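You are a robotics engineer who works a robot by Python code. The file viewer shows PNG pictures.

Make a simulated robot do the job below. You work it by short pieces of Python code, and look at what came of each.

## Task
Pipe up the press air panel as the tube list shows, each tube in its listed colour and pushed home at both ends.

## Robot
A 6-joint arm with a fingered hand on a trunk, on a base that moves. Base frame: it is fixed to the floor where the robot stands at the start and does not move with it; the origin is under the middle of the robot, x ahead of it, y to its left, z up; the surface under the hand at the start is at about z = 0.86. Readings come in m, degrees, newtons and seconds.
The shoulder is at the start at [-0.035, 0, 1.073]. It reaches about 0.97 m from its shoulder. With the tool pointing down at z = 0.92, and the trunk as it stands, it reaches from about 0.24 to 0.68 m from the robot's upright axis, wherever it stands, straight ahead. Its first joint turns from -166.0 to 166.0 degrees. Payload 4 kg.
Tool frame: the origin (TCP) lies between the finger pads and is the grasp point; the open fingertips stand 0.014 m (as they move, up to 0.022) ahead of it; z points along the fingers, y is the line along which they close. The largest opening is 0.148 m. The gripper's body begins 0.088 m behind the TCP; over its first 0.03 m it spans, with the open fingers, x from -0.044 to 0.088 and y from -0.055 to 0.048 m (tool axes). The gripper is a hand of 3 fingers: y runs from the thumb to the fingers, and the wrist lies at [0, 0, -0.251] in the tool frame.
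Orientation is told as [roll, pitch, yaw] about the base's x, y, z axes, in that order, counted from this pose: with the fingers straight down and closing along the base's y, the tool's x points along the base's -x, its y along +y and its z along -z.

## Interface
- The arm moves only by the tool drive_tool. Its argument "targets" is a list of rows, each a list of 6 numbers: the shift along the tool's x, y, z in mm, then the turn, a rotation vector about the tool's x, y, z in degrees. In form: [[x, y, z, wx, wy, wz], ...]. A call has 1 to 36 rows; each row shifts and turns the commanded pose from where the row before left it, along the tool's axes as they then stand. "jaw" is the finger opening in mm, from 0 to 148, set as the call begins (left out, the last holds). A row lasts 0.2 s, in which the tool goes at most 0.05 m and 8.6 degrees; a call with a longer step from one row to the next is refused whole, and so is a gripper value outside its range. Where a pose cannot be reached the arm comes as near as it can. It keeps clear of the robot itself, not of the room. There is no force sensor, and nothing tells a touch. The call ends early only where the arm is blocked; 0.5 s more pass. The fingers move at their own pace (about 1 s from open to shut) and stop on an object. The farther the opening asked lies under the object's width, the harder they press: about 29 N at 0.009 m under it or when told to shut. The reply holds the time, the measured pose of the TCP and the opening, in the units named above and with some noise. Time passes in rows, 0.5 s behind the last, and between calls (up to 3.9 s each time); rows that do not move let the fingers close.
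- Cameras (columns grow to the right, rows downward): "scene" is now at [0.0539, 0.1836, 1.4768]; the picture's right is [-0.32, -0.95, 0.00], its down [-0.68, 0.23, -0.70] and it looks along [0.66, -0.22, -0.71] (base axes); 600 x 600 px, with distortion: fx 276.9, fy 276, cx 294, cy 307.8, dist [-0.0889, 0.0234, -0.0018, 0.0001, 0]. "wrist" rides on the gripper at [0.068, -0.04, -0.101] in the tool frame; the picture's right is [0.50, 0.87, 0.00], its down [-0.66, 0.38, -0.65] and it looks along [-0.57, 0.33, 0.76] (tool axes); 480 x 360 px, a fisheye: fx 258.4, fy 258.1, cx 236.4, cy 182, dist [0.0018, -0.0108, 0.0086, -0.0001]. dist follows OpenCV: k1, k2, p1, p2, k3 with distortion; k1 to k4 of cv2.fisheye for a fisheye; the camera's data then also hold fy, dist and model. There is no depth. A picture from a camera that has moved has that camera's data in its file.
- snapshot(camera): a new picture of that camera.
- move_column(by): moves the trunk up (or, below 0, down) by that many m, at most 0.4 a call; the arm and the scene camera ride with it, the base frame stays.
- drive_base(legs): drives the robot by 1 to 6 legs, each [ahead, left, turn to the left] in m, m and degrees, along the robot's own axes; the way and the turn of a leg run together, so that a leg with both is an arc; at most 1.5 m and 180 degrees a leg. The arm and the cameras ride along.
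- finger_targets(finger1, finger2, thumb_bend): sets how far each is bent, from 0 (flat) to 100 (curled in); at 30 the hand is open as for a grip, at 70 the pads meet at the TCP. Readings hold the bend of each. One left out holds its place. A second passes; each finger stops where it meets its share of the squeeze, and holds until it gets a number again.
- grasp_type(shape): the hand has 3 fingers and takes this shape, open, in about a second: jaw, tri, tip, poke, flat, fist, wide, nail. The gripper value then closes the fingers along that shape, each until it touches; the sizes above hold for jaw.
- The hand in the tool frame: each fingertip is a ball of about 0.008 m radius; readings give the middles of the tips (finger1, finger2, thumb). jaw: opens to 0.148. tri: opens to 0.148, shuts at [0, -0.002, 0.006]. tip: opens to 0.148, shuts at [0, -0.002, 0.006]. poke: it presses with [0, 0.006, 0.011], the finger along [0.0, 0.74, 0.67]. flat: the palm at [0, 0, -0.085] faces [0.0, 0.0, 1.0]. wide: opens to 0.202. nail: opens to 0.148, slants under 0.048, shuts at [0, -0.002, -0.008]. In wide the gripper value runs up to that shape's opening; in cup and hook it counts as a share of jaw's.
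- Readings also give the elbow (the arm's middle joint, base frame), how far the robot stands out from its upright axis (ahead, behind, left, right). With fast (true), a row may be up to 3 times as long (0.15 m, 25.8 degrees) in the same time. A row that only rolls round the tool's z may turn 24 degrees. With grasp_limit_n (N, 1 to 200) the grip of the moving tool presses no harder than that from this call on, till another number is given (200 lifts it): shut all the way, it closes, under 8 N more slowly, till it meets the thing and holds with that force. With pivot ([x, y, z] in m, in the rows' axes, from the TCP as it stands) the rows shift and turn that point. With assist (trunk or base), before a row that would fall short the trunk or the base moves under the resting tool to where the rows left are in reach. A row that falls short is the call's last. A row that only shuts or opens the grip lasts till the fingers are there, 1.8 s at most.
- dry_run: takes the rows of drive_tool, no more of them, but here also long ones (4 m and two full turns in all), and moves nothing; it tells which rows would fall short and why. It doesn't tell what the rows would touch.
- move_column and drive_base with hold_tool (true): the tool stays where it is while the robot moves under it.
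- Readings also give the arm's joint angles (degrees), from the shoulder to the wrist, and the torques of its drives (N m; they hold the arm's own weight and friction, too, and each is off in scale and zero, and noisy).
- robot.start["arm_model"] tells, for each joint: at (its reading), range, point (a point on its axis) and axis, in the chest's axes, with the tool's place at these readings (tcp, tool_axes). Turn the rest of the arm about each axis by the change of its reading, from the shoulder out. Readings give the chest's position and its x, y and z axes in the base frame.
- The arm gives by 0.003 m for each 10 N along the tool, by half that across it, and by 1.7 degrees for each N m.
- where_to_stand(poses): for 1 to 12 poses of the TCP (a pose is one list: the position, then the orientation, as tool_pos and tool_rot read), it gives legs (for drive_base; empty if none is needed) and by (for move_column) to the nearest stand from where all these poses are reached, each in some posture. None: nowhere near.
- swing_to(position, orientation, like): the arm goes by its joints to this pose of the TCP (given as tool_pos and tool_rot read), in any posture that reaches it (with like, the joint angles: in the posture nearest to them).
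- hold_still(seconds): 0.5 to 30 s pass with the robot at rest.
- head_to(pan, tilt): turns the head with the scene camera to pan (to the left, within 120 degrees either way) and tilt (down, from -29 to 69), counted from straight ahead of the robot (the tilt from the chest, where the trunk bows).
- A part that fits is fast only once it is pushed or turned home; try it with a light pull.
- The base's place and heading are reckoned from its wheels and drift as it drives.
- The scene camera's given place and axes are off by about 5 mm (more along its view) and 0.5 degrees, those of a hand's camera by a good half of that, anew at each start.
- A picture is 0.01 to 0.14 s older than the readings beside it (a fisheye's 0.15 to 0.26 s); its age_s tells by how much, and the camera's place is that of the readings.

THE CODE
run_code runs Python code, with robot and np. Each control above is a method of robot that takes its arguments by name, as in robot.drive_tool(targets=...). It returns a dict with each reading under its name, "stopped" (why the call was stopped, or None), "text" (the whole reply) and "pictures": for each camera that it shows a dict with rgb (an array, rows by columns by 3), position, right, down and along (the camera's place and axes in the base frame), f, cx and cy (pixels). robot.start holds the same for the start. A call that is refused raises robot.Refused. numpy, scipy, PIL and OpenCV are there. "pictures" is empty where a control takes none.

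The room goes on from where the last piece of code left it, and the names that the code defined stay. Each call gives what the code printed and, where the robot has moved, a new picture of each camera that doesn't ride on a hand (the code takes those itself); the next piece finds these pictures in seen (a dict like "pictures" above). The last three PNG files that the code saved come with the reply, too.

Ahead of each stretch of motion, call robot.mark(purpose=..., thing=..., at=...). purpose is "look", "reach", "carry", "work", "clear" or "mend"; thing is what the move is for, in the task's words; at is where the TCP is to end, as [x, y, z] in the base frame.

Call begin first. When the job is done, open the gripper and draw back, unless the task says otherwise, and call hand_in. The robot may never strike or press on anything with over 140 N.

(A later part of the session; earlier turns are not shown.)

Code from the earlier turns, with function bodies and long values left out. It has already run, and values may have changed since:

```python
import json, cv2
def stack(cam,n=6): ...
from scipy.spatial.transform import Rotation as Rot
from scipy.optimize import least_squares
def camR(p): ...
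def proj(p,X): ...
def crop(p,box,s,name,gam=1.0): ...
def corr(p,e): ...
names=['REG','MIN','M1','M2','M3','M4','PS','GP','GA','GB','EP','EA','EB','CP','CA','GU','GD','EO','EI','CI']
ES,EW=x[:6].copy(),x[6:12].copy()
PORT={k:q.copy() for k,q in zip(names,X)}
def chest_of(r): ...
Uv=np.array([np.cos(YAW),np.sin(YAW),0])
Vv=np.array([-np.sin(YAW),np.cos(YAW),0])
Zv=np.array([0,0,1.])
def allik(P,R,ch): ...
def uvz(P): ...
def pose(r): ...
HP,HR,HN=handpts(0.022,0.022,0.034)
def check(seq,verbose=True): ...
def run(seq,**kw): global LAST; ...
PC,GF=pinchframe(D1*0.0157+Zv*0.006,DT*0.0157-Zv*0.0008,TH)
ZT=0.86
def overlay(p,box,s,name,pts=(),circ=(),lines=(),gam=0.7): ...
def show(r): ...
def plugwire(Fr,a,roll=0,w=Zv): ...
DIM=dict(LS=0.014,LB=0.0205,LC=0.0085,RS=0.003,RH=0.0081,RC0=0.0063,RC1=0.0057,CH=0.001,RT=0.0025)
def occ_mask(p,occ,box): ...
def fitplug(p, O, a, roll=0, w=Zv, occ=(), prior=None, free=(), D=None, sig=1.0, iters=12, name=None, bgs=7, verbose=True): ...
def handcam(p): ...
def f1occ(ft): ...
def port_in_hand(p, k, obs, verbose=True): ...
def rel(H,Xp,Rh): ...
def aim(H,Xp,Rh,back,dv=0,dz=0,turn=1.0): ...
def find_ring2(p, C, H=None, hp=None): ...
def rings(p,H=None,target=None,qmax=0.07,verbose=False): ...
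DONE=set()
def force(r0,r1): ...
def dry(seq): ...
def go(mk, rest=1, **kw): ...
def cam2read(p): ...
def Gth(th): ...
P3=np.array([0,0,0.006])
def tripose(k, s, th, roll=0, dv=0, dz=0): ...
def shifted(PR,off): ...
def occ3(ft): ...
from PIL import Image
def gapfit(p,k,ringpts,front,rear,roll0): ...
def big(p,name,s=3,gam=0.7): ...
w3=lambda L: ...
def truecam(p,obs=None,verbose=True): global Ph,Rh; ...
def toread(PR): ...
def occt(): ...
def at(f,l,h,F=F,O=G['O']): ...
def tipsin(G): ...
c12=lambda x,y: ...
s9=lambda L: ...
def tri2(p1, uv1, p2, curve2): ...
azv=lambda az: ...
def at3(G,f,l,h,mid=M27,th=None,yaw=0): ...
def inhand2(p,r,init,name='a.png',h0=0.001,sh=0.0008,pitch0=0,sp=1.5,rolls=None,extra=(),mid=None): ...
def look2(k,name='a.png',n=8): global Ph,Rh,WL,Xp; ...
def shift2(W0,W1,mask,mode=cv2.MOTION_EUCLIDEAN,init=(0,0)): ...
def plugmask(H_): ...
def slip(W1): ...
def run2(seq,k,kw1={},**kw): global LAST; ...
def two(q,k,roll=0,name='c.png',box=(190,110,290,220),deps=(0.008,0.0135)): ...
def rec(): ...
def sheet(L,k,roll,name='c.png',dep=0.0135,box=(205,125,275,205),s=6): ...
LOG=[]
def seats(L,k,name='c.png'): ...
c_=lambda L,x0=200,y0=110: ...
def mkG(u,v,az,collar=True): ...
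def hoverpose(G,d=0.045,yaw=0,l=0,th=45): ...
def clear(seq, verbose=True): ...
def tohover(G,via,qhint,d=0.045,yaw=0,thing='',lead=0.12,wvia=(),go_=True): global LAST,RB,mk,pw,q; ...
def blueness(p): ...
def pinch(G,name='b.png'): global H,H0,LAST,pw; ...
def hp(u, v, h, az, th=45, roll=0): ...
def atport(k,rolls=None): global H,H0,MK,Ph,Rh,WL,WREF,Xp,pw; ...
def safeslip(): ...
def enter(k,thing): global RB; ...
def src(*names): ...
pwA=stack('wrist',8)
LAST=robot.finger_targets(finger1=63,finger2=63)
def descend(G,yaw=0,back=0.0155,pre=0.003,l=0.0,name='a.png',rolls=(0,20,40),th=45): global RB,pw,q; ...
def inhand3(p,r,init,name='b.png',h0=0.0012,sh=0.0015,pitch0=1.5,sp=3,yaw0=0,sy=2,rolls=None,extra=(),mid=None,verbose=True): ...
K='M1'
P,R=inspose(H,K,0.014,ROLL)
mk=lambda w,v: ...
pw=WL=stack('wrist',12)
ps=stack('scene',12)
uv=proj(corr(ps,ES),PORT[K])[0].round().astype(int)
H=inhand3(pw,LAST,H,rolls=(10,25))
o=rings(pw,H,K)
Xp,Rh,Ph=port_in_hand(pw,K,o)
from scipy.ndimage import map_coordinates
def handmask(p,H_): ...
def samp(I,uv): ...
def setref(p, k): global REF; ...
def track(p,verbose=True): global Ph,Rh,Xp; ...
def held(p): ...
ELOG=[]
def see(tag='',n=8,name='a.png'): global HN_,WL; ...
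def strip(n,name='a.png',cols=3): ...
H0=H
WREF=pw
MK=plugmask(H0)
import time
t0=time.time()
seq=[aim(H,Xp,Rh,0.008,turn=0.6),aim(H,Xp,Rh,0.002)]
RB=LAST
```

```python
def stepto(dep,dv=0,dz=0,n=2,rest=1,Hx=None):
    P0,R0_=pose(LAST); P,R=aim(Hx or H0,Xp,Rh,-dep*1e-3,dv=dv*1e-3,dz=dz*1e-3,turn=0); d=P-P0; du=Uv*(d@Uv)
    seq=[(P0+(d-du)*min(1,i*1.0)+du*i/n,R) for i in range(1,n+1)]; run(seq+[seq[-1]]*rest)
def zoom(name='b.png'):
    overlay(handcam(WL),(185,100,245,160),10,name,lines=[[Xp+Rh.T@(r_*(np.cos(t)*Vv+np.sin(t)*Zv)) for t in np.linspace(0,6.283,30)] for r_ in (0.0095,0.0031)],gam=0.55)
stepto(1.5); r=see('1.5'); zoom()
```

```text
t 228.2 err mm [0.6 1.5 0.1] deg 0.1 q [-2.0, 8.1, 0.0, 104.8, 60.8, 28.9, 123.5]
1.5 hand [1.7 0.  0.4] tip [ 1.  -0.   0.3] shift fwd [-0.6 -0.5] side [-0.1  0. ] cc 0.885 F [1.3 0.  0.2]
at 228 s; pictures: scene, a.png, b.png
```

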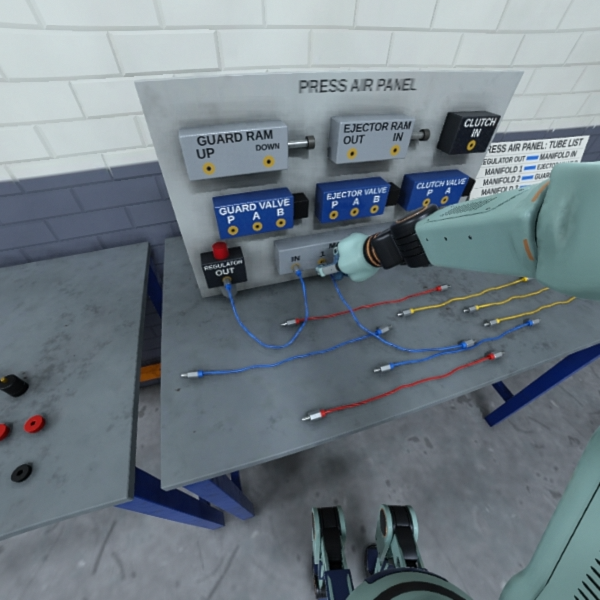

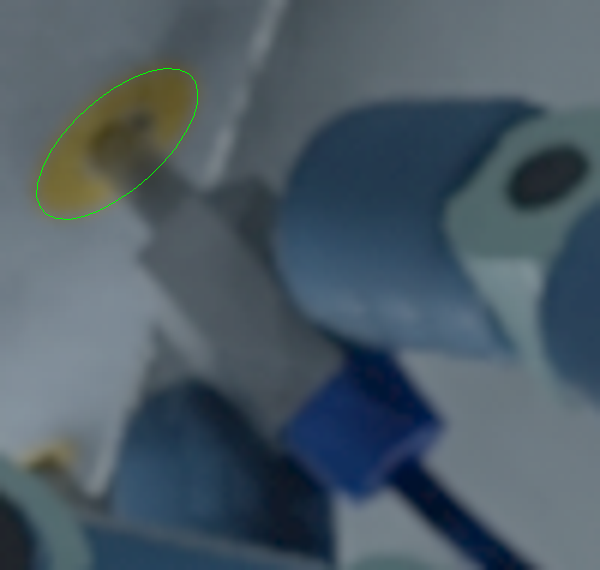

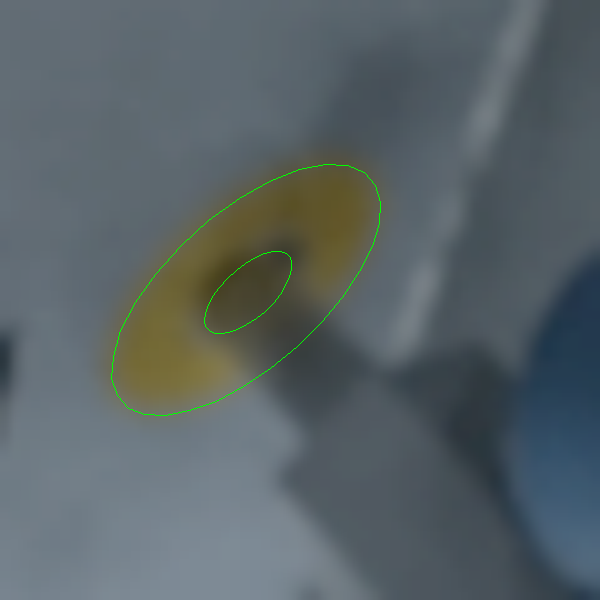

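```python
def rect(p,q,k,half=12,res=0.05):
    # face plane round the port, seen square-on: right = -V, up = +Z
    g=np.arange(-half,half,res); A,B=np.meshgrid(g,g); X=REF['X']+(-A.reshape(-1,1)*Vv-B.reshape(-1,1)*Zv)*1e-3
    uv=proj(q,X); I=np.stack([map_coordinates(p['rgb'][...,c].astype(float),[uv[:,1],uv[:,0]],order=3) for c in range(3)],1); return I.reshape(len(g),len(g),3)
def camof(p,P,R):
    hq=handcam(p); q=dict(p); q['position']=P+R@hq['position']; q['right'],q['down'],q['along']=camR(hq)@R.T; return q
def faceview(name='b.png'):
    q1=camof(WL,Ph,Rh); I1=rect(WL,q1,K); I0=rect(WREF,camof(WREF,*REF['true']),K)
    out=[]
    for I in (I0,I1):
        J=(255*(np.clip(I/I.max(),0,1))**0.8).astype(np.uint8).copy(); cv2.circle(J,(240,240),62,(0,255,0),1); out.append(J)
    d=q1['position']-REF['X']; d=uvz(d/np.linalg.norm(d)); print('to camera uvz',d.round(2))
    cv2.line(out[1],(240,240),(int(240-d[1]*200),int(240-d[2]*200)),(255,0,0),1)
    Image.fromarray(np.concatenate(out,1)).save(name)
faceview()
I=WL['rgb'][105:150,185:230].astype(float); I=(I-I.min())/(I.max()-I.min()); Image.fromarray((255*I).astype(np.uint8)).resize((900,900),Image.BICUBIC).save('a.png')
```

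```text
to camera uvz [-0.46 -0.7   0.54]
at 228 s; pictures: b.png, a.png
```

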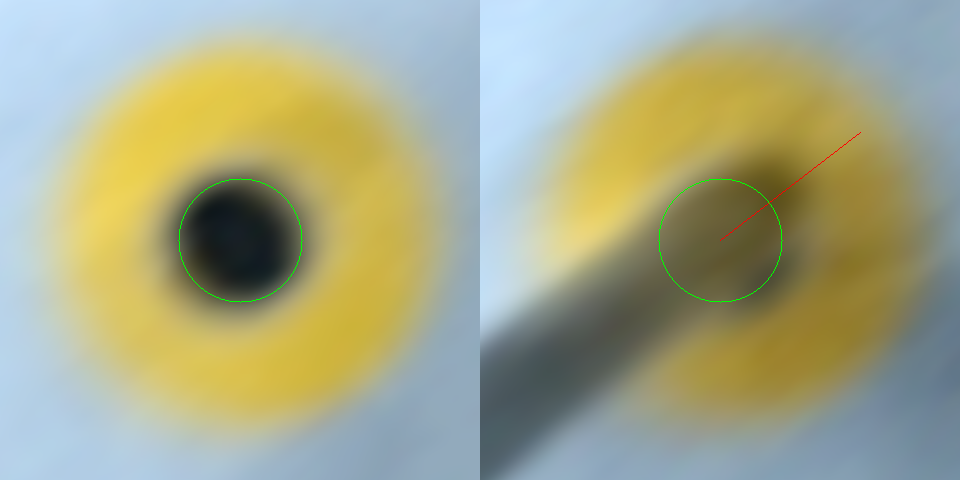

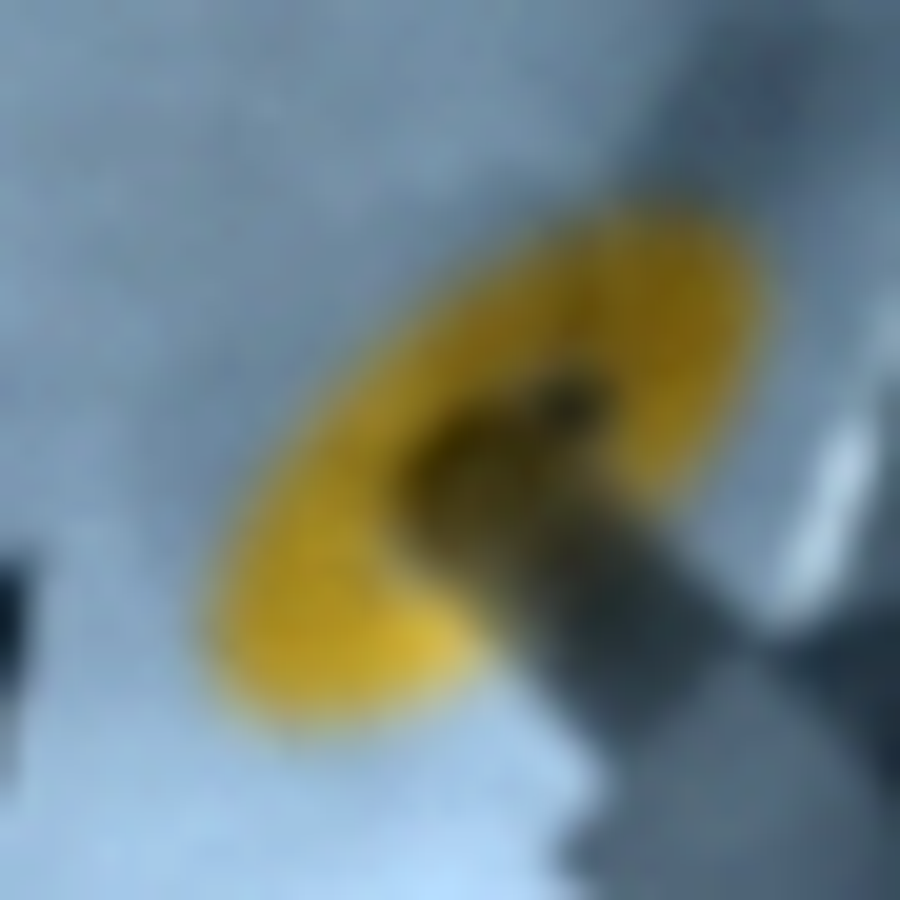

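```python
rectf=rect
def rect(q,C,ex,ey,hw,hh,res):
    xs=np.arange(-hw,hw,res); ys=np.arange(-hh,hh,res); A,B=np.meshgrid(xs,ys); uv=proj(q,C+A.reshape(-1,1)*ex+B.reshape(-1,1)*ey)
    I=np.stack([map_coordinates(q['rgb'][...,c].astype(float),[uv[:,1],uv[:,0]],order=3) for c in range(3)],1); return I.reshape(len(ys),len(xs),3),None,xs,ys
def faceview(name='b.png'):
    q1=camof(WL,Ph,Rh); out=[]
    for qq in (camof(WREF,*REF['true']),q1):
        I=rect(qq,REF['X'],-Vv,-Zv,0.012,0.012,0.00005)[0]; J=(255*(np.clip(I/I.max(),0,1))**0.8).astype(np.uint8).copy(); cv2.circle(J,(240,240),62,(0,255,0),1); out.append(J)
    d=q1['position']-REF['X']; d=uvz(d/np.linalg.norm(d)); cv2.line(out[1],(240,240),(int(240-d[1]*200),int(240-d[2]*200)),(255,0,0),1)
    Image.fromarray(np.concatenate(out,1)).save(name)
ims=[]
for n in ['W14','W15','W16','W17','W18','W19','W20','W21','W22','W23','W24','W25','pw0','pw1','Wc','W_a','W_b','W_','Wp0','Wp1']:
    I=globals()[n]['rgb'][105:175,180:250].astype(float); I=(255*np.clip(I/np.percentile(I,99.5),0,1)**0.8).astype(np.uint8); I=cv2.resize(I,None,fx=4,fy=4,interpolation=cv2.INTER_CUBIC); cv2.putText(I,n,(5,20),0,0.7,(255,0,0),2); ims.append(I)
Image.fromarray(np.concatenate([np.concatenate(ims[i:i+5],1) for i in range(0,20,5)],0)).save('a.png')
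```

```text
at 228 s; pictures: a.png
```

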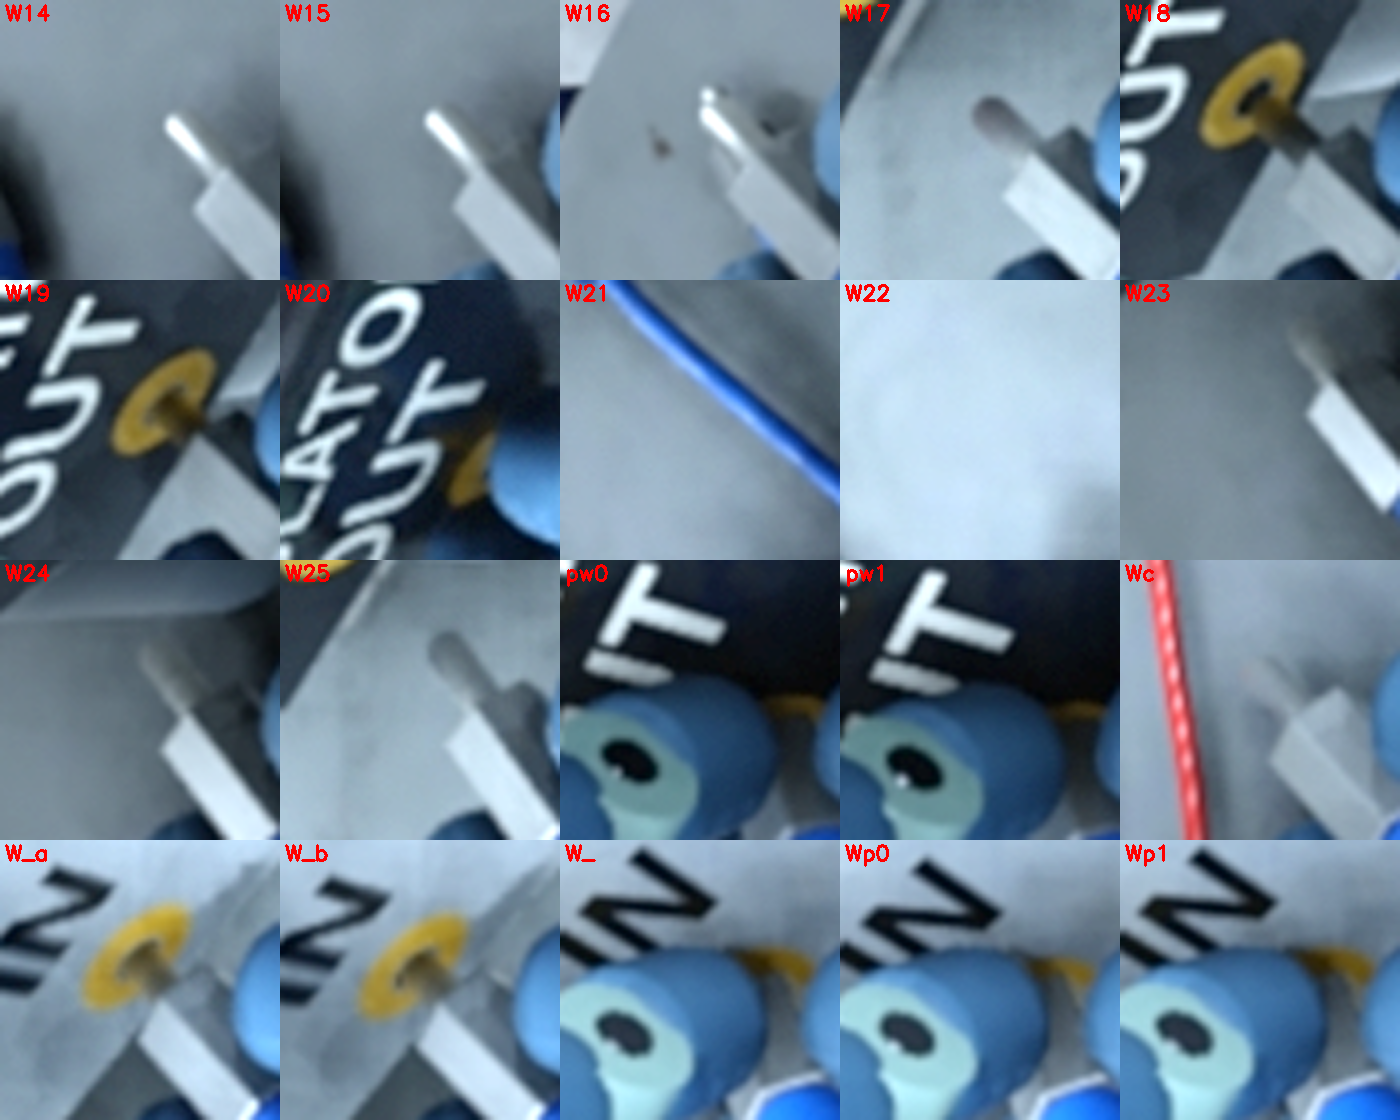

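```python
def fixtip(d):
    # move the believed plug by d (uvz, mm) in the hand
    global H0,H
    t=Rh.T@((Uv*d[0]+Vv*d[1]+Zv*d[2])*1e-3); H=dict(H); H['O']=H['O']+t; H['tip']=H['tip']+t; REF['fix']=REF.get('fix',0)+t
def see(tag='',n=8,name='a.png'):
    global WL,HN_
    WL=stack('wrist',n); track(WL,False); fx=REF.get('fix',np.zeros(3))
    try: HN_,s,cc=held(WL)
    except Exception as ex: HN_,s,cc=H0,np.full((2,2),np.nan),0
    eh=uvz(Rh@(H0['tip']+fx-Xp))*1000; e=uvz(Rh@(HN_['tip']+fx-Xp))*1000; f=force(RB,LAST)
    print(tag,'hand',eh.round(1),'tip',e.round(1),'shift fwd',s[:,0].round(1),'side',s[:,1].round(1),'cc',round(cc,3),'F',f)
    c=proj(handcam(WL),H0['O']-H0['a']*0.003)[0].round().astype(int); I=WL['rgb'][c[1]-36:c[1]+36,c[0]-36:c[0]+36].astype(float); I=(255*np.clip(I/np.percentile(I,99.5),0,1)**0.8).astype(np.uint8); I=cv2.resize(I,(400,400),interpolation=cv2.INTER_CUBIC)
    q1=camof(WL,Ph,Rh); J=rect(q1,REF['X'],-Vv,-Zv,0.012,0.012,0.00006)[0][:400,:400]; J=(255*(np.clip(J/J.max(),0,1))**0.8).astype(np.uint8).copy()
    for r_ in (52,):cv2.circle(J,(200,200),r_,(0,255,0),1)
    d=uvz(q1['position']-REF['X'])[1:]; d/=np.linalg.norm(d)
    for r_ in (4,5,6,7): cv2.circle(J,(int(200-d[0]*r_/0.06),int(200-d[1]*r_/0.06)),2,(255,0,0),-1)
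    im=np.concatenate([I,J],1); Image.fromarray(im).save(name); ELOG.append((tag,WL,LAST,eh,e,s,f,im)); return eh,e,s,cc,f
def stepto(dep,dv=0,dz=0,n=2,rest=1,off=0):
    P0,R0_=pose(LAST); P,R=aim(H,Xp,Rh,-dep*1e-3,dv=dv*1e-3,dz=dz*1e-3,turn=0); d=P-P0; du=Uv*(d@Uv)
    seq=[(P0+(d-du)+du*i/n,R) for i in range(1,n+1)]
    if off: seq=[(P0-Uv*off*1e-3+(d-du)*0.3,R),(P0-Uv*off*1e-3+(d-du),R)]+[(P0+(d-du)-Uv*off*1e-3+(du+Uv*off*1e-3)*i/n,R) for i in range(1,n+1)]
    run(seq+[seq[-1]]*rest)
fixtip((-1.0,-2.2,2.5)); stepto(1.2,off=1.8); r=see('fix')
```

```text
t 229.4 err mm [-0.2 -1.   0.4] deg 0.14 q [-2.3, 8.3, 0.0, 105.0, 61.4, 28.4, 123.0]
fix hand [ 1.7 -0.3  0.6] tip [ 1.2 -0.2  0.7] shift fwd [-0.6 -0.5] side [ 0.  -0.1] cc 0.882 F [-0.5 -0.  -0.1]
at 229 s; pictures: scene, a.png
```

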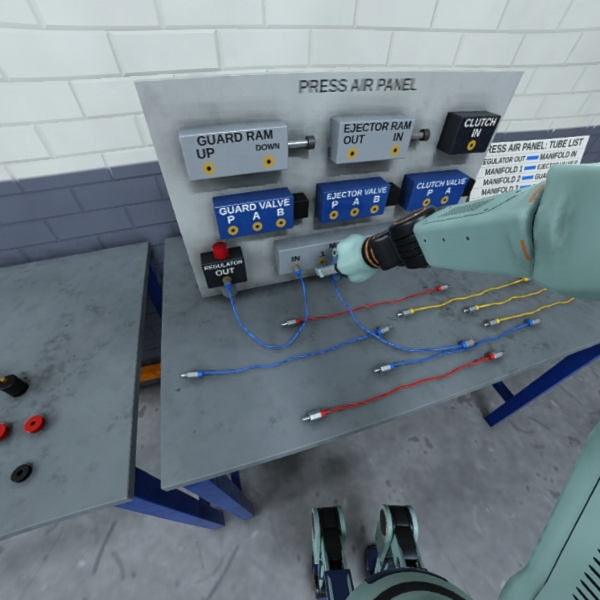

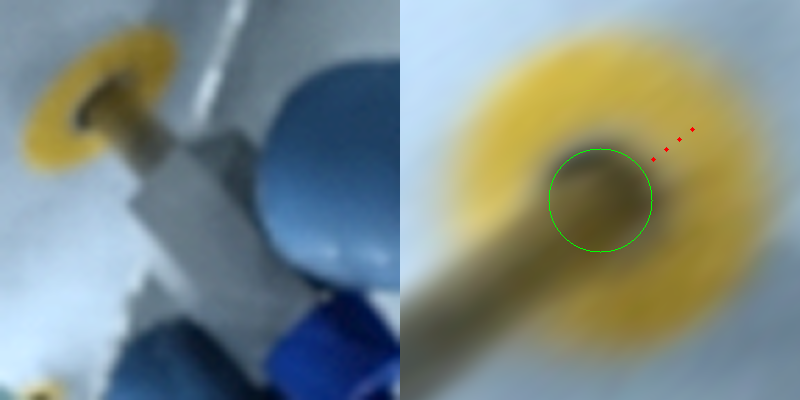

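```python
def collarshift(p):
    hq=handcam(p); C=[H0['O']-H0['a']*s for s in (0.022,0.024,0.026,0.028)]
    m=occ_mask(hq,[(X,0.0082) for X in C],[0,0,480,360])&~occ_mask(hq,f1occ(LAST['fingertips']),[0,0,480,360])
    def g(W):
        I=cv2.GaussianBlur(W['rgb'].astype(np.float32),(0,0),0.6); s=I.sum(2)+25; k=np.sort((I/s[...,None])[m],0); c=(I[...,2]-I[...,0] if COL=='blue' else I[...,0]-I[...,2] if COL=='yellow' else I[...,0]-I[...,1])/s
        return c
    A,B=g(WREF),g(p); ys,xs=np.nonzero(m); T=A[m]; T=T-T.mean(); T/=np.linalg.norm(T)
    def f(d):
        Y=map_coordinates(B,[ys+d[1],xs+d[0]],order=1); Y=Y-Y.mean(); return Y/np.linalg.norm(Y)-T
    d0=min([(dx,dy) for dx in np.arange(-4,10,1.) for dy in np.arange(-4,10,1.)],key=lambda d:np.sum(f(d)**2)); s=least_squares(f,np.array(d0)+0.01,diff_step=None,jac=lambda x:np.stack([(f(x+e)-f(x-e))/0.4 for e in np.eye(2)*0.2],1))
    X=C[1]; uv=proj(hq,X)[0]; n=np.cross(X-hq['position'],H0['a']); n/=np.linalg.norm(n); n*=np.sign(n@GF[:,1])
    J=np.c_[(proj(hq,X+H0['a']*1e-3)[0]-uv),(proj(hq,X+n*1e-3)[0]-uv)]; return np.linalg.solve(J,s.x),1-s.cost
COL='blue'
for l in ELOG: print(l[0],collarshift(l[1]))
stepto(3.6,dv=0.2,dz=0.4); r=see('3.6'); print(collarshift(WL))
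```

```text
ref (array([-0.0009, -0.0082]), np.float32(0.99949545))
-2 (array([0.0514, 0.3026]), np.float32(0.9775576))
1.5 (array([-0.2733, -0.0336]), np.float32(0.99403626))
fix (array([-0.218 , -0.1557]), np.float32(0.9932474))
t 230.2 err mm [-1.1  0.4 -0.8] deg 0.0 q [-2.5, 8.5, 0.0, 104.7, 61.2, 28.3, 123.2]
3.6 hand [ 3.   0.3 -0.2] tip [ 2.3  0.5 -0. ] shift fwd [-0.6 -0.6] side [ 0.2 -0.1] cc 0.897 F [ 1.6  1.  -0.8]
(array([-0.4424, -0.1705]), np.float32(0.9879668))
at 230 s; pictures: scene, a.png
```

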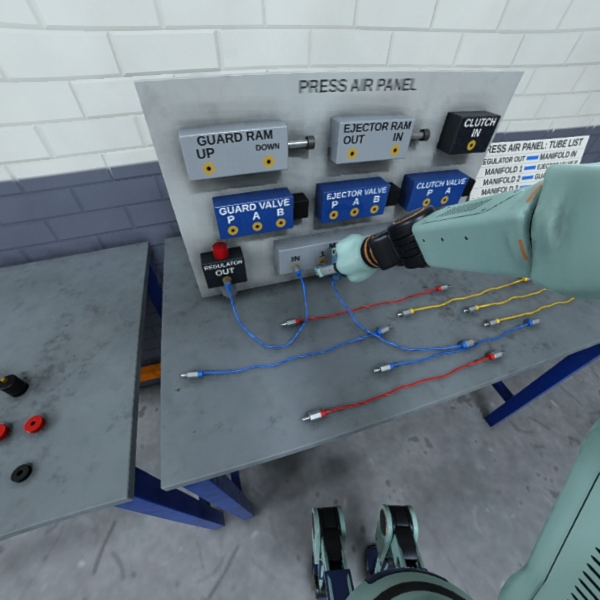

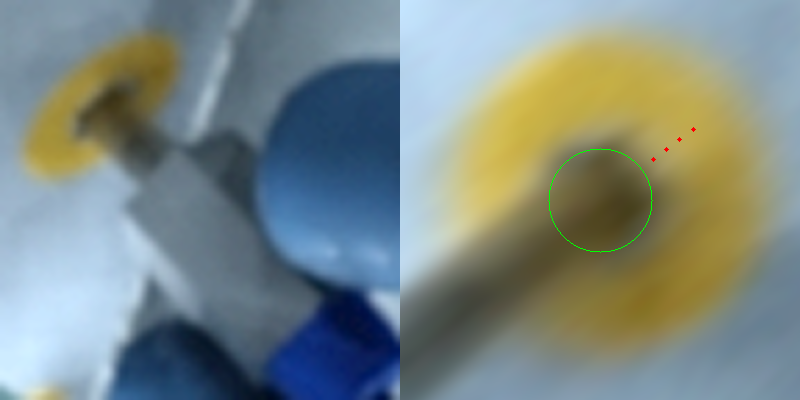

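```python
stepto(6.0,dv=0.2,dz=0.0,n=3); r=see('6'); print(collarshift(WL))
```

```text
t 231.2 err mm [-0.3 -0.4  0.2] deg 0.22 q [-2.6, 8.8, 0.0, 104.1, 60.7, 28.4, 123.9]
6 hand [5.5 0.7 0.3] tip [4.1 0.8 0.5] shift fwd [-1.4 -1.2] side [ 0.  -0.3] cc 0.83 F [ 3.2  0.7 -0.1]
(array([-1.0687, -0.4021]), np.float32(0.981058))
at 231 s; pictures: scene, a.png
```

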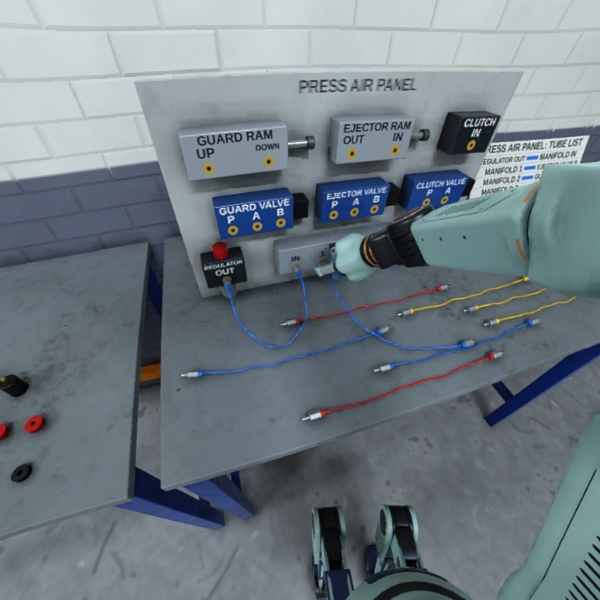

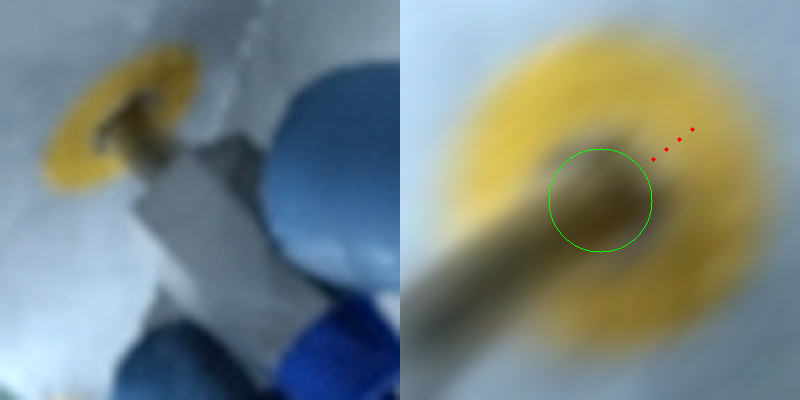

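```python
stepto(8.8,dv=0.3,dz=0.1,n=3); r=see('8.8'); print(collarshift(WL))
```

```text
t 232.2 err mm [ 0.5 -0.4 -0.1] deg 0.0 q [-2.6, 9.3, 0.0, 103.5, 60.4, 28.5, 124.3]
8.8 hand [8.7 0.  0.2] tip [5.7 1.4 2. ] shift fwd [-3.  -2.5] side [ 1.3 -0.6] cc 0.615 F [ 4.1  0.9 -0.5]
(array([-1.506 , -0.5804]), np.float32(0.97099537))
at 232 s; pictures: scene, a.png
```

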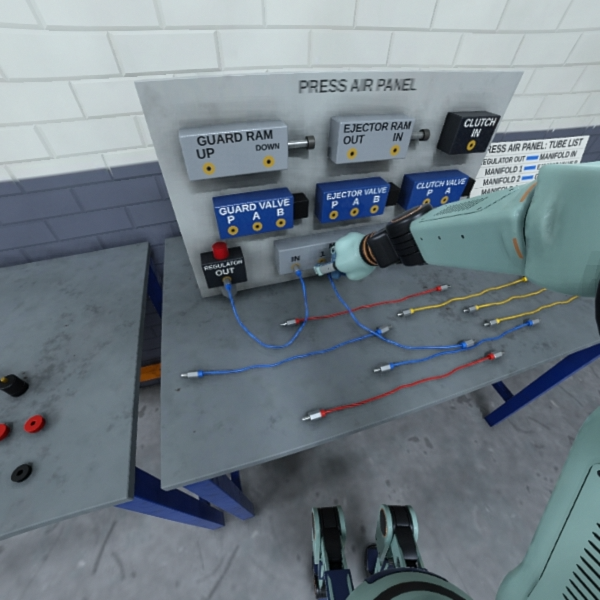

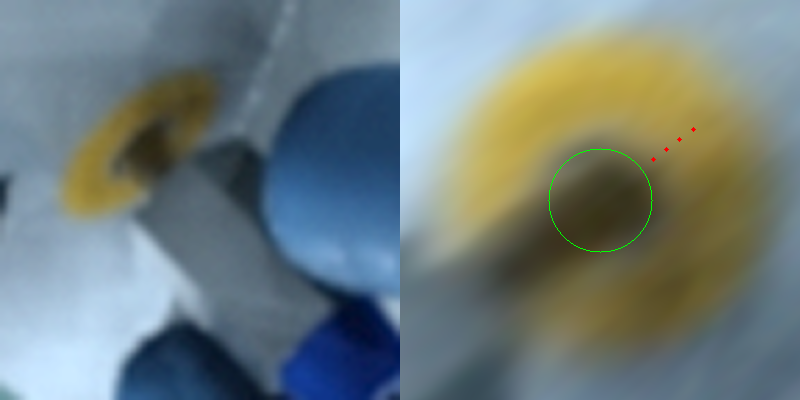

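```python
for l in ELOG: print(l[0],l[2]['robot x, y, heading'],l[2]['chest position'])
print('EW',EW[:3]*1000,np.degrees(EW[3:])); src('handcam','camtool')
def ringraw(p):
    pc=corr(p,EW); out={}
    for k in names:
        if k in DONE: continue
        f=find_ring2(pc,PORT[k])
        if f is not None and f[2]<0.07 and 8.4<f[3]<10.6: out[k]=f; print('  ',k,(uvz(f[1]-PORT[k])*1000).round(1)[1:],'r',round(f[3],2),'px',f[0].round(1),'res px',(f[0]-proj(pc,PORT[k])[0]).round(1))
    return out
for nm,p in (('ref',WREF),('hover',pwA),('now',WL)): print(nm); ringraw(p)
print({k:uvz(v).round(4).tolist() for k,v in PORT.items()})
```

```text
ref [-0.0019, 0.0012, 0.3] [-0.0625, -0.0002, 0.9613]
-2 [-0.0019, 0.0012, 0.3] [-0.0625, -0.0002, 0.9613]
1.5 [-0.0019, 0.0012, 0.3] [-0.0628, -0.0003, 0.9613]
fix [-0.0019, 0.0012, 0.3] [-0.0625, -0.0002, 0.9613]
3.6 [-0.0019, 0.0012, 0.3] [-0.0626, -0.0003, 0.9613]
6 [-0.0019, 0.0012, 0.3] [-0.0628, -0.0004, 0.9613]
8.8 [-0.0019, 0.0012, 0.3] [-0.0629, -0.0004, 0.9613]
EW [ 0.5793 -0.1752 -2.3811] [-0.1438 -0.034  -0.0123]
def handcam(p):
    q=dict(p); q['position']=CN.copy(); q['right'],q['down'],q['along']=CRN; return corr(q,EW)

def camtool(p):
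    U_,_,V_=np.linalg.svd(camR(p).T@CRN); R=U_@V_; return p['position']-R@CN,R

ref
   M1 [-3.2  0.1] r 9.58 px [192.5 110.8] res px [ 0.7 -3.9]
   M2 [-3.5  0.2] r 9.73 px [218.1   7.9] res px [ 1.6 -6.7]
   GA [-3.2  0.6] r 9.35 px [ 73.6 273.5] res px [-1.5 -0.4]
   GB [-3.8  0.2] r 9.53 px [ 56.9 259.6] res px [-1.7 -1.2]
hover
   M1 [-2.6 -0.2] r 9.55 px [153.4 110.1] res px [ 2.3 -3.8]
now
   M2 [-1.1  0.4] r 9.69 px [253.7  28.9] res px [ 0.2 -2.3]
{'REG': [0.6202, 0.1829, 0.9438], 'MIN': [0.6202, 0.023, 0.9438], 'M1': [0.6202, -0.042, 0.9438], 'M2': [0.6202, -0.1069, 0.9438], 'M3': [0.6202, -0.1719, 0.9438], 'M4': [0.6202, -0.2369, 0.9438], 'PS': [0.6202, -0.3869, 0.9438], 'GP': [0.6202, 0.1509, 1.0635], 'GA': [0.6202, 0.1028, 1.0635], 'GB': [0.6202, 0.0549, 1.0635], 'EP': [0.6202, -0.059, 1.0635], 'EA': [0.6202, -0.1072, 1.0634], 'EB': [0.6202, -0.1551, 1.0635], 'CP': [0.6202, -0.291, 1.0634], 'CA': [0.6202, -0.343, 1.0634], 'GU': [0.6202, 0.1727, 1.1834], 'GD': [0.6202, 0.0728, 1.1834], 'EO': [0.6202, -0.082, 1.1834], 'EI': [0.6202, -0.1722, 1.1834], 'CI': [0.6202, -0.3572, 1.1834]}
at 232 s; pictures: none, as the robot has not moved
```

```python
FR=[]
seenids=set()
DONE_=DONE; DONE=set()
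for n,v in list(globals().items()):
    if isinstance(v,dict) and 'rgb' in v and v['rgb'].shape[0]==360 and n[-1]!='c' and n not in ('q','hq','pcw','q1','qq','p') and not n.startswith('T') and np.linalg.norm(v['position'])>0.5:
        key=tuple(np.round(v['position'],4))
        if key in seenids: continue
        seenids.add(key); o=rings(v,qmax=0.05)
        if len(o)>=1: FR.append((n,v,o)); print(n,uvz(v['position']).round(3),uvz(v['along']).round(2),list(o))
DONE=DONE_
```

```text
pw [ 0.534 -0.146  1.022] [ 0.27  0.8  -0.54] ['M1', 'M2', 'GB']
W0 [0.245 0.106 1.428] [ 0.64  0.15 -0.76] ['REG', 'MIN', 'M1', 'M2', 'PS', 'GP', 'GA', 'GB', 'EP', 'EA', 'CA', 'GD']
W6 [0.252 0.104 1.305] [ 0.63  0.15 -0.76] ['MIN', 'M4', 'GA', 'GB', 'EB', 'GD', 'EI']
W7 [0.252 0.104 1.305] [ 0.63  0.15 -0.76] ['MIN', 'M1', 'M4', 'GP', 'GA', 'GB', 'GD', 'EI']
W8 [0.463 0.23  1.041] [ 0.14 -0.13 -0.98] ['REG']
W11 [0.463 0.232 1.036] [ 0.14 -0.13 -0.98] ['REG']
W17 [0.522 0.114 1.058] [ 0.26  0.57 -0.78] ['REG']
W25 [0.53  0.111 1.052] [ 0.24  0.59 -0.77] ['REG']
WL [ 0.56  -0.143  1.02 ] [ 0.26  0.8  -0.54] ['M2']
W_a [ 0.555 -0.01   1.069] [ 0.27  0.31 -0.91] ['M1']
W_b [ 0.557 -0.013  1.068] [ 0.27  0.31 -0.91] ['M1']
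W_ [ 0.515 -0.024  1.03 ] [ 0.62  0.38 -0.69] ['M1']
Wp0 [ 0.518 -0.024  1.031] [ 0.62  0.39 -0.69] ['M1']
pwA [ 0.538 -0.116  1.007] [ 0.3   0.6  -0.74] ['M1']
at 232 s; pictures: none, as the robot has not moved
```

```python
FR2=FR+[('L%d'%i,l[0],rings(l[0])) for i,l in enumerate(LOG[:1])]+[('E%d'%i,l[1],{k:v for k,v in rings(l[1]).items() if k!='M1' or i==0}) for i,l in enumerate(ELOG[1:-1],1)]
def bundle(ez=None):
    n=len(FR2)
    def res(x):
        e=x[:6]*[1e-3,1e-3,1e-3,1e-3,1e-3,1e-3]; 
        if ez is not None: e[2]=ez*1e-3
        dP=(Uv*x[6]+Vv*x[7]+Zv*x[8])*1e-3; r=[x[:2]/2.5,[x[2]/4],x[3:6]/5]
        for i,(nm,p,o) in enumerate(FR2):
            d=x[9+6*i:15+6*i]; pc=corr(corr(p,e),d*1e-3); r+=[d[:3]/0.8,d[3:]/3]
            if o: r.append(((proj(pc,[PORT[k]+dP for k in o])-np.array(list(o.values())))/0.25).ravel())
        return np.concatenate(r)
    s=least_squares(res,np.zeros(9+6*n),loss='soft_l1'); C=np.linalg.inv(s.jac.T@s.jac+1e-9*np.eye(len(s.x)))
    print('ez',ez,'cost',round(s.cost,1),'EW',s.x[:6].round(1),'dP',s.x[6:9].round(1),'sd',np.sqrt(np.diag(C))[:9].round(1)); return s
for ez in (None,-2.4,0.3): s=bundle(ez)
print([(FR2[i][0],s.x[9+6*i:12+6*i].round(1).tolist()) for i in range(len(FR2))])
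```

```text
ez None cost 12.1 EW [ 0.4 -0.4  0.  -2.8 -0.5 -0.1] dP [ 0.8 -0.3 -1.4] sd [0.5 0.6 0.8 2.2 1.8 1.5 0.6 0.4 0.7]
ez -2.4 cost 16.0 EW [-0.1  0.4 -0.  -2.7  0.   0.3] dP [ 0.  -1.   0.4] sd [0.5 0.5 4.  2.2 1.8 1.5 0.5 0.4 0.4]
ez 0.3 cost 12.1 EW [ 0.5 -0.5 -0.  -2.8 -0.6 -0.1] dP [ 0.9 -0.2 -1.6] sd [0.5 0.5 4.  2.2 1.8 1.5 0.5 0.3 0.4]
[('pw', [-0.0, 0.4, 1.2]), ('W0', [0.1, -0.0, -0.7]), ('W6', [-0.3, -0.0, 0.1]), ('W7', [-0.3, -0.3, 0.4]), ('W8', [0.4, -0.1, -0.5]), ('W11', [0.4, 0.3, -0.3]), ('W17', [0.4, -0.1, 0.0]), ('W25', [0.3, -0.2, -0.0]), ('WL', [0.6, -0.7, -0.5]), ('W_a', [0.1, -0.3, -0.2]), ('W_b', [-0.7, 1.1, 0.6]), ('W_', [-1.4, -0.3, 0.1]), ('Wp0', [-0.6, -0.1, 0.1]), ('pwA', [-0.6, 0.6, -0.0]), ('L0', [-0.1, 0.4, 0.0]), ('E1', [0.3, 0.1, 0.1]), ('E2', [0.1, 0.2, 0.1]), ('E3', [-0.1, -0.3, -0.2]), ('E4', [0.6, -0.9, -0.5]), ('E5', [0.0, 0.3, 0.2])]
at 232 s; pictures: none, as the robot has not moved
```

```python
EW_old=EW.copy(); EW=np.array([0.45,-0.45,0.15,-2.8,-0.55,-0.1])*1e-3
dP=(Uv*0.85-Vv*0.25-Zv*1.5)*1e-3; PORT={k:v+dP for k,v in PORT.items()}; UF=PORT['M1']@Uv
rs=[robot.snapshot(camera='wrist') for i in range(5)]
for r in rs: print(r['pictures']['wrist']['position'],r.get('tool_pos'),r.get('tool_rot'),r.get('time'))
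print(LAST['tool_pos'],LAST['tool_rot'])
# re-evaluate the reference view with the new mount
Hn=inhand3(WREF,LAST,H0,rolls=(18,)); o=rings(WREF,Hn,K); Xn,Rn,Pn=port_in_hand(WREF,K,o); e=rel(Hn,Xn,Rn)
print('old estimate + fix:',(uvz(REF['true'][1]@(H0['tip']+REF['fix'])+REF['true'][0]-REF['X'])*1000).round(1))
```

```text
[0.5778 0.0255 1.0205] None None None
[0.5778 0.0255 1.0205] None None None
[0.5778 0.0255 1.0205] None None None
[0.5778 0.0255 1.0205] None None None
[0.5778 0.0255 1.0205] None None None
[0.5856, 0.1312, 0.9478] [-42.3, -20.0, 107.8]
pinch in plug frame mm [-16.5  -0.7   1. ] yaw,pitch [-0.5  2.8] roll 17 tip(G) [34.1  1.   3.8] rms 3.71
  M1 [-1.1  0.3] q 0.037 r 9.58 True
rings ['M1', 'M2', 'GA', 'GB'] cam shift uvz mm [-0.   1.4 -0.4] res px [-0.11 -0.1   0.06  0.07  0.12 -0.17 -0.06  0.2 ]
tip-port uvz mm [-15.4  -0.6   0.6] yaw,pitch [-0.1  0.7]
old estimate + fix: [-15.9  -1.7   2.3]
at 232 s; pictures: b.png
```

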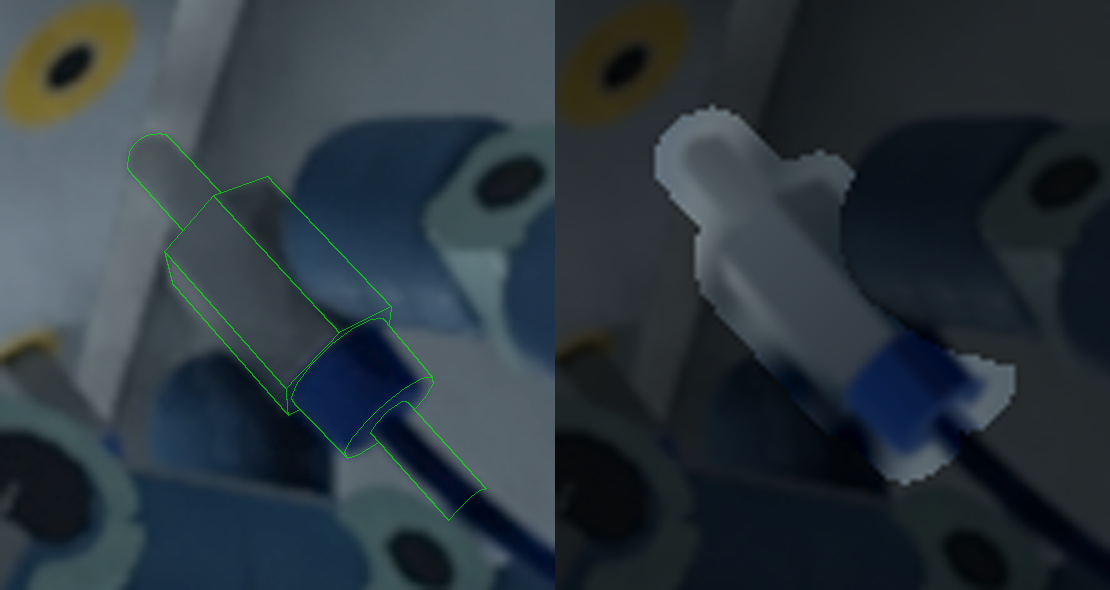

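```python
DIM.update(LS=0.0141,LB=0.0196,LC=0.0076,RH=0.00785,RC0=0.0062,RC1=0.0058)
def inhand3(p,r,init,name='b.png',h0=0.0012,sh=0.0015,pitch0=2.5,sp=3,yaw0=0,sy=2,rolls=None,extra=(),mid=None,verbose=True):
    ft=np.array(r['fingertips']); mid=(ft[0]+ft[1])/2 if mid is None else mid; q=handcam(p)
    def prior(O,F):
        d=F.T@(mid-O); return 3*np.array([d[1]/0.0003,(d[2]-h0)/sh,(np.degrees(F[:,0]@GF[:,2])-pitch0)/sp,(np.degrees(F[:,0]@GF[:,1])-yaw0)/sy])
    fs=[fitplug(q,init['O'],init['a'],ro,w=GF[:,2],occ=f1occ(ft)+list(extra),prior=prior,verbose=False,iters=8,bgs=10) for ro in (rolls or (init['roll'],))]
    f=min(fs,key=lambda f:f['rms']); f=fitplug(q,f['O'],f['a'],f['roll'],w=GF[:,2],occ=f1occ(ft)+list(extra),prior=prior,name=name,verbose=False,bgs=10)
    f['tip']=f['O']+f['a']*DIM['LS']; g=GF.T@f['a']
    if verbose: print('pinch in plug frame mm',(f['F'].T@(mid-f['O'])*1000).round(1),'yaw,pitch',np.degrees([np.arctan2(g[1],g[0]),np.arcsin(g[2])]).round(1),'roll',round(f['roll']%60),'tip(G)',(GF.T@(f['tip']-PC)*1000).round(1),'rms',round(f['rms'],2))
    return f
Hn=inhand3(WREF,ELOG[0][2],H0,rolls=(18,)); e=rel(Hn,Xn,Rn)
LAST=robot.finger_targets(finger1=60,finger2=60) if False else LAST
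```

```text
pinch in plug frame mm [-14.9  -0.1   1. ] yaw,pitch [-0.4  2.8] roll 19 tip(G) [33.5  0.7  4.6] rms 3.61
tip-port uvz mm [-16.   -1.2   1.1] yaw,pitch [-0.1  0.7]
at 232 s; pictures: b.png
```

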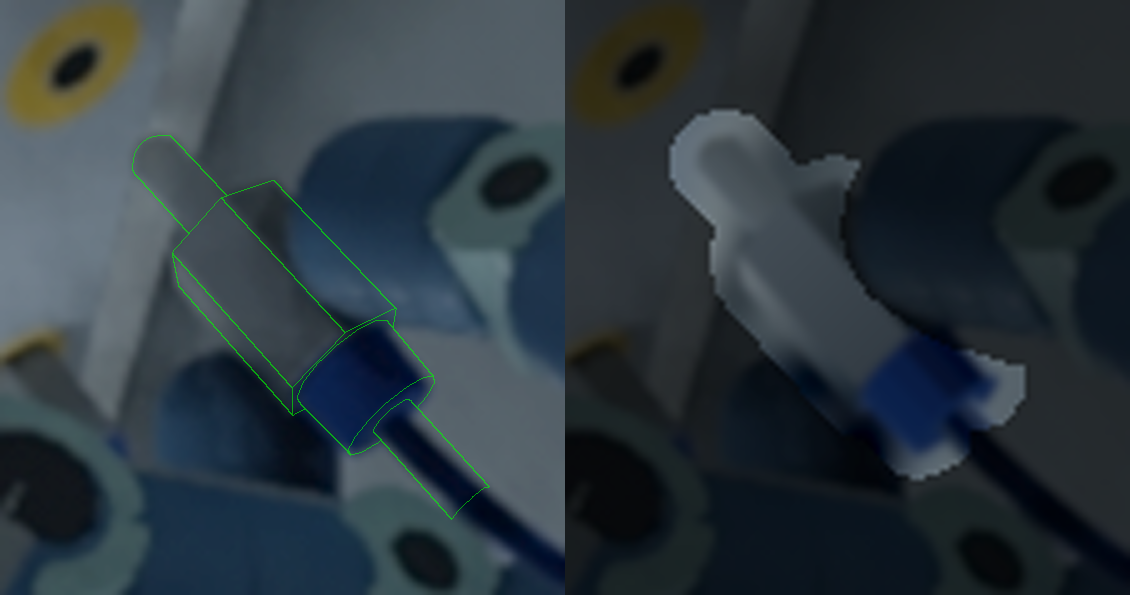

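```python
H=H0=Hn; pw=WREF; Xp,Rh,Ph=Xn,Rn,Pn; L_=LAST; LAST=ELOG[0][2]; setref(WREF,K); LAST=L_; q=track(WL); print(uvz(Rh@(H['tip']-Xp))*1000)
ch=chest_of(LAST)
for th in (72,76,80):
    for ro in (10,20,30):
        P,R=tripose(K,0.038,th,ro); W=P+HP@R.T; print(th,ro,allik(P,R,ch),round((W[:,2]-HR).min()-ZT,3))
```

```text
patches [('M1', 1472), ('M2', 810), ('GA', 1472), ('GB', 1472)]
track ['M2', 'GB'] corr mm [ 0.29  0.32 -0.32] deg [ 0.03  0.11 -0.22]
[ 8.5758  0.5894 -0.9469]
72 10 [array([  -7.,    8.,  128.,  -18.,  -41., -161.]), array([ -7.,   8., 128., 162.,  41.,  19.])] 0.054
72 20 [array([  -5.,    8.,  128.,  -25.,  -43., -147.]), array([ -5.,   8., 128., 155.,  43.,  33.])] 0.047
72 30 [array([  -3.,    9.,  128.,  -31.,  -47., -134.]), array([ -3.,   9., 128., 149.,  47.,  46.])] 0.041
76 10 [array([  -8.,    9.,  130.,  -15.,  -48., -164.]), array([ -8.,   9., 130., 165.,  48.,  16.])] 0.051
76 20 [array([  -6.,   10.,  130.,  -20.,  -50., -151.]), array([ -6.,  10., 130., 160.,  50.,  29.])] 0.044
76 30 [array([  -4.,   11.,  129.,  -25.,  -52., -139.]), array([ -4.,  11., 129., 155.,  52.,  41.])] 0.038
80 10 [array([  -8.,   12.,  131.,  -13.,  -55., -166.]), array([ -8.,  12., 131., 167.,  55.,  14.])] 0.047
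80 20 [array([  -7.,   12.,  131.,  -16.,  -56., -154.]), array([ -7.,  12., 131., 164.,  56.,  26.])] 0.041
80 30 [array([  -6.,   12.,  131.,  -19.,  -57., -143.]), array([ -6.,  12., 131., 161.,  57.,  37.])] 0.035
at 232 s; pictures: none, as the robot has not moved
```

```python
def regrip(k,gap,roll,th=74,roll0=None,go_=True,dz=0.0):
    global LAST,RB
    s=gap+0.031; roll0=roll if roll0 is None else roll0
    T=lambda s_,th_,ro,dz_: toread(tripose(k,s_,th_,ro,dz=dz_))
    A=[T(s-0.005,45,roll0,0.005),T(s+0.004,46,roll0,0.008)]
    n=int(np.ceil(np.hypot(th-46,roll-roll0)/5.0)); B=[T(s+0.004+0.003*np.sin(np.pi*f),46+(th-46)*f,roll0+(roll-roll0)*f,0.008*(1-f**3)+dz) for f in np.arange(1,n+1)/n]+[T(s,th,roll,dz)]
    seq=A+B; ok=check(seq); clear(seq); ok=dry(seq) and ok
    if not go_ or not ok: return ok
    robot.mark(purpose='work',thing='push the plug home in '+LABEL[k],at=tripose(k,0.029,th,roll)[0].tolist())
    LAST=robot.finger_targets(finger1=60,finger2=60)
    run2(seq+[seq[-1]],2,jaw=30); return True
LABEL=dict(REG='regulator out',MIN='manifold in',M1='manifold 1',M2='manifold 2',M3='manifold 3',M4='manifold 4',PS='pressure switch in',GP='guard valve P',GA='guard valve A',GB='guard valve B',EP='ejector valve P',EA='ejector valve A',EB='ejector valve B',CP='clutch valve P',CA='clutch valve A',GU='guard ram up',GD='guard ram down',EO='ejector ram out',EI='ejector ram in',CI='clutch in')
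ROLL=23; print(regrip(K,0.0068,ROLL,roll0=20))
pw=stack('wrist',6); o=rings(pw); o.pop(K,None); q=truecam(pw,o); print('P3',(uvz(Ph+Rh@P3-PORT[K])*1000).round(1)); show(LAST); two(q,K,20,deps=(0.007,),box=(170,90,310,230))
```

```text
rows 9 ok True ikerr 0.0 qend [ -5.   9. 129. 156.  47.  35.] min [ -5.   4. 104.  60.  24.  35.] max [ -2.   9. 129. 156.  47. 124.] step [ 1.  3.  5. 19.  7. 18.] zmin 0.9051 umax 0.59
panel clearance mm 35.0 (0, 'f21')
t 235.9 err mm [-2.6 -0.3  0.3] deg 0.29 q [-4.8, 9.0, 0.0, 128.8, 154.9, 46.9, 35.5]
True
rings ['M2', 'EP'] true-read uvz mm [-0.8 -1.6 -1.2] deg 0.27
P3 [-40.5  -0.3  -0.6]
235.9 jaw [62.0, 62.0, 62.0] [[0.0203, 0.0113, 0.0063], [-0.0198, 0.0124, 0.0058], [0.0, -0.0232, 0.0063]] 0.0309
at 236 s; pictures: scene, c.png
```

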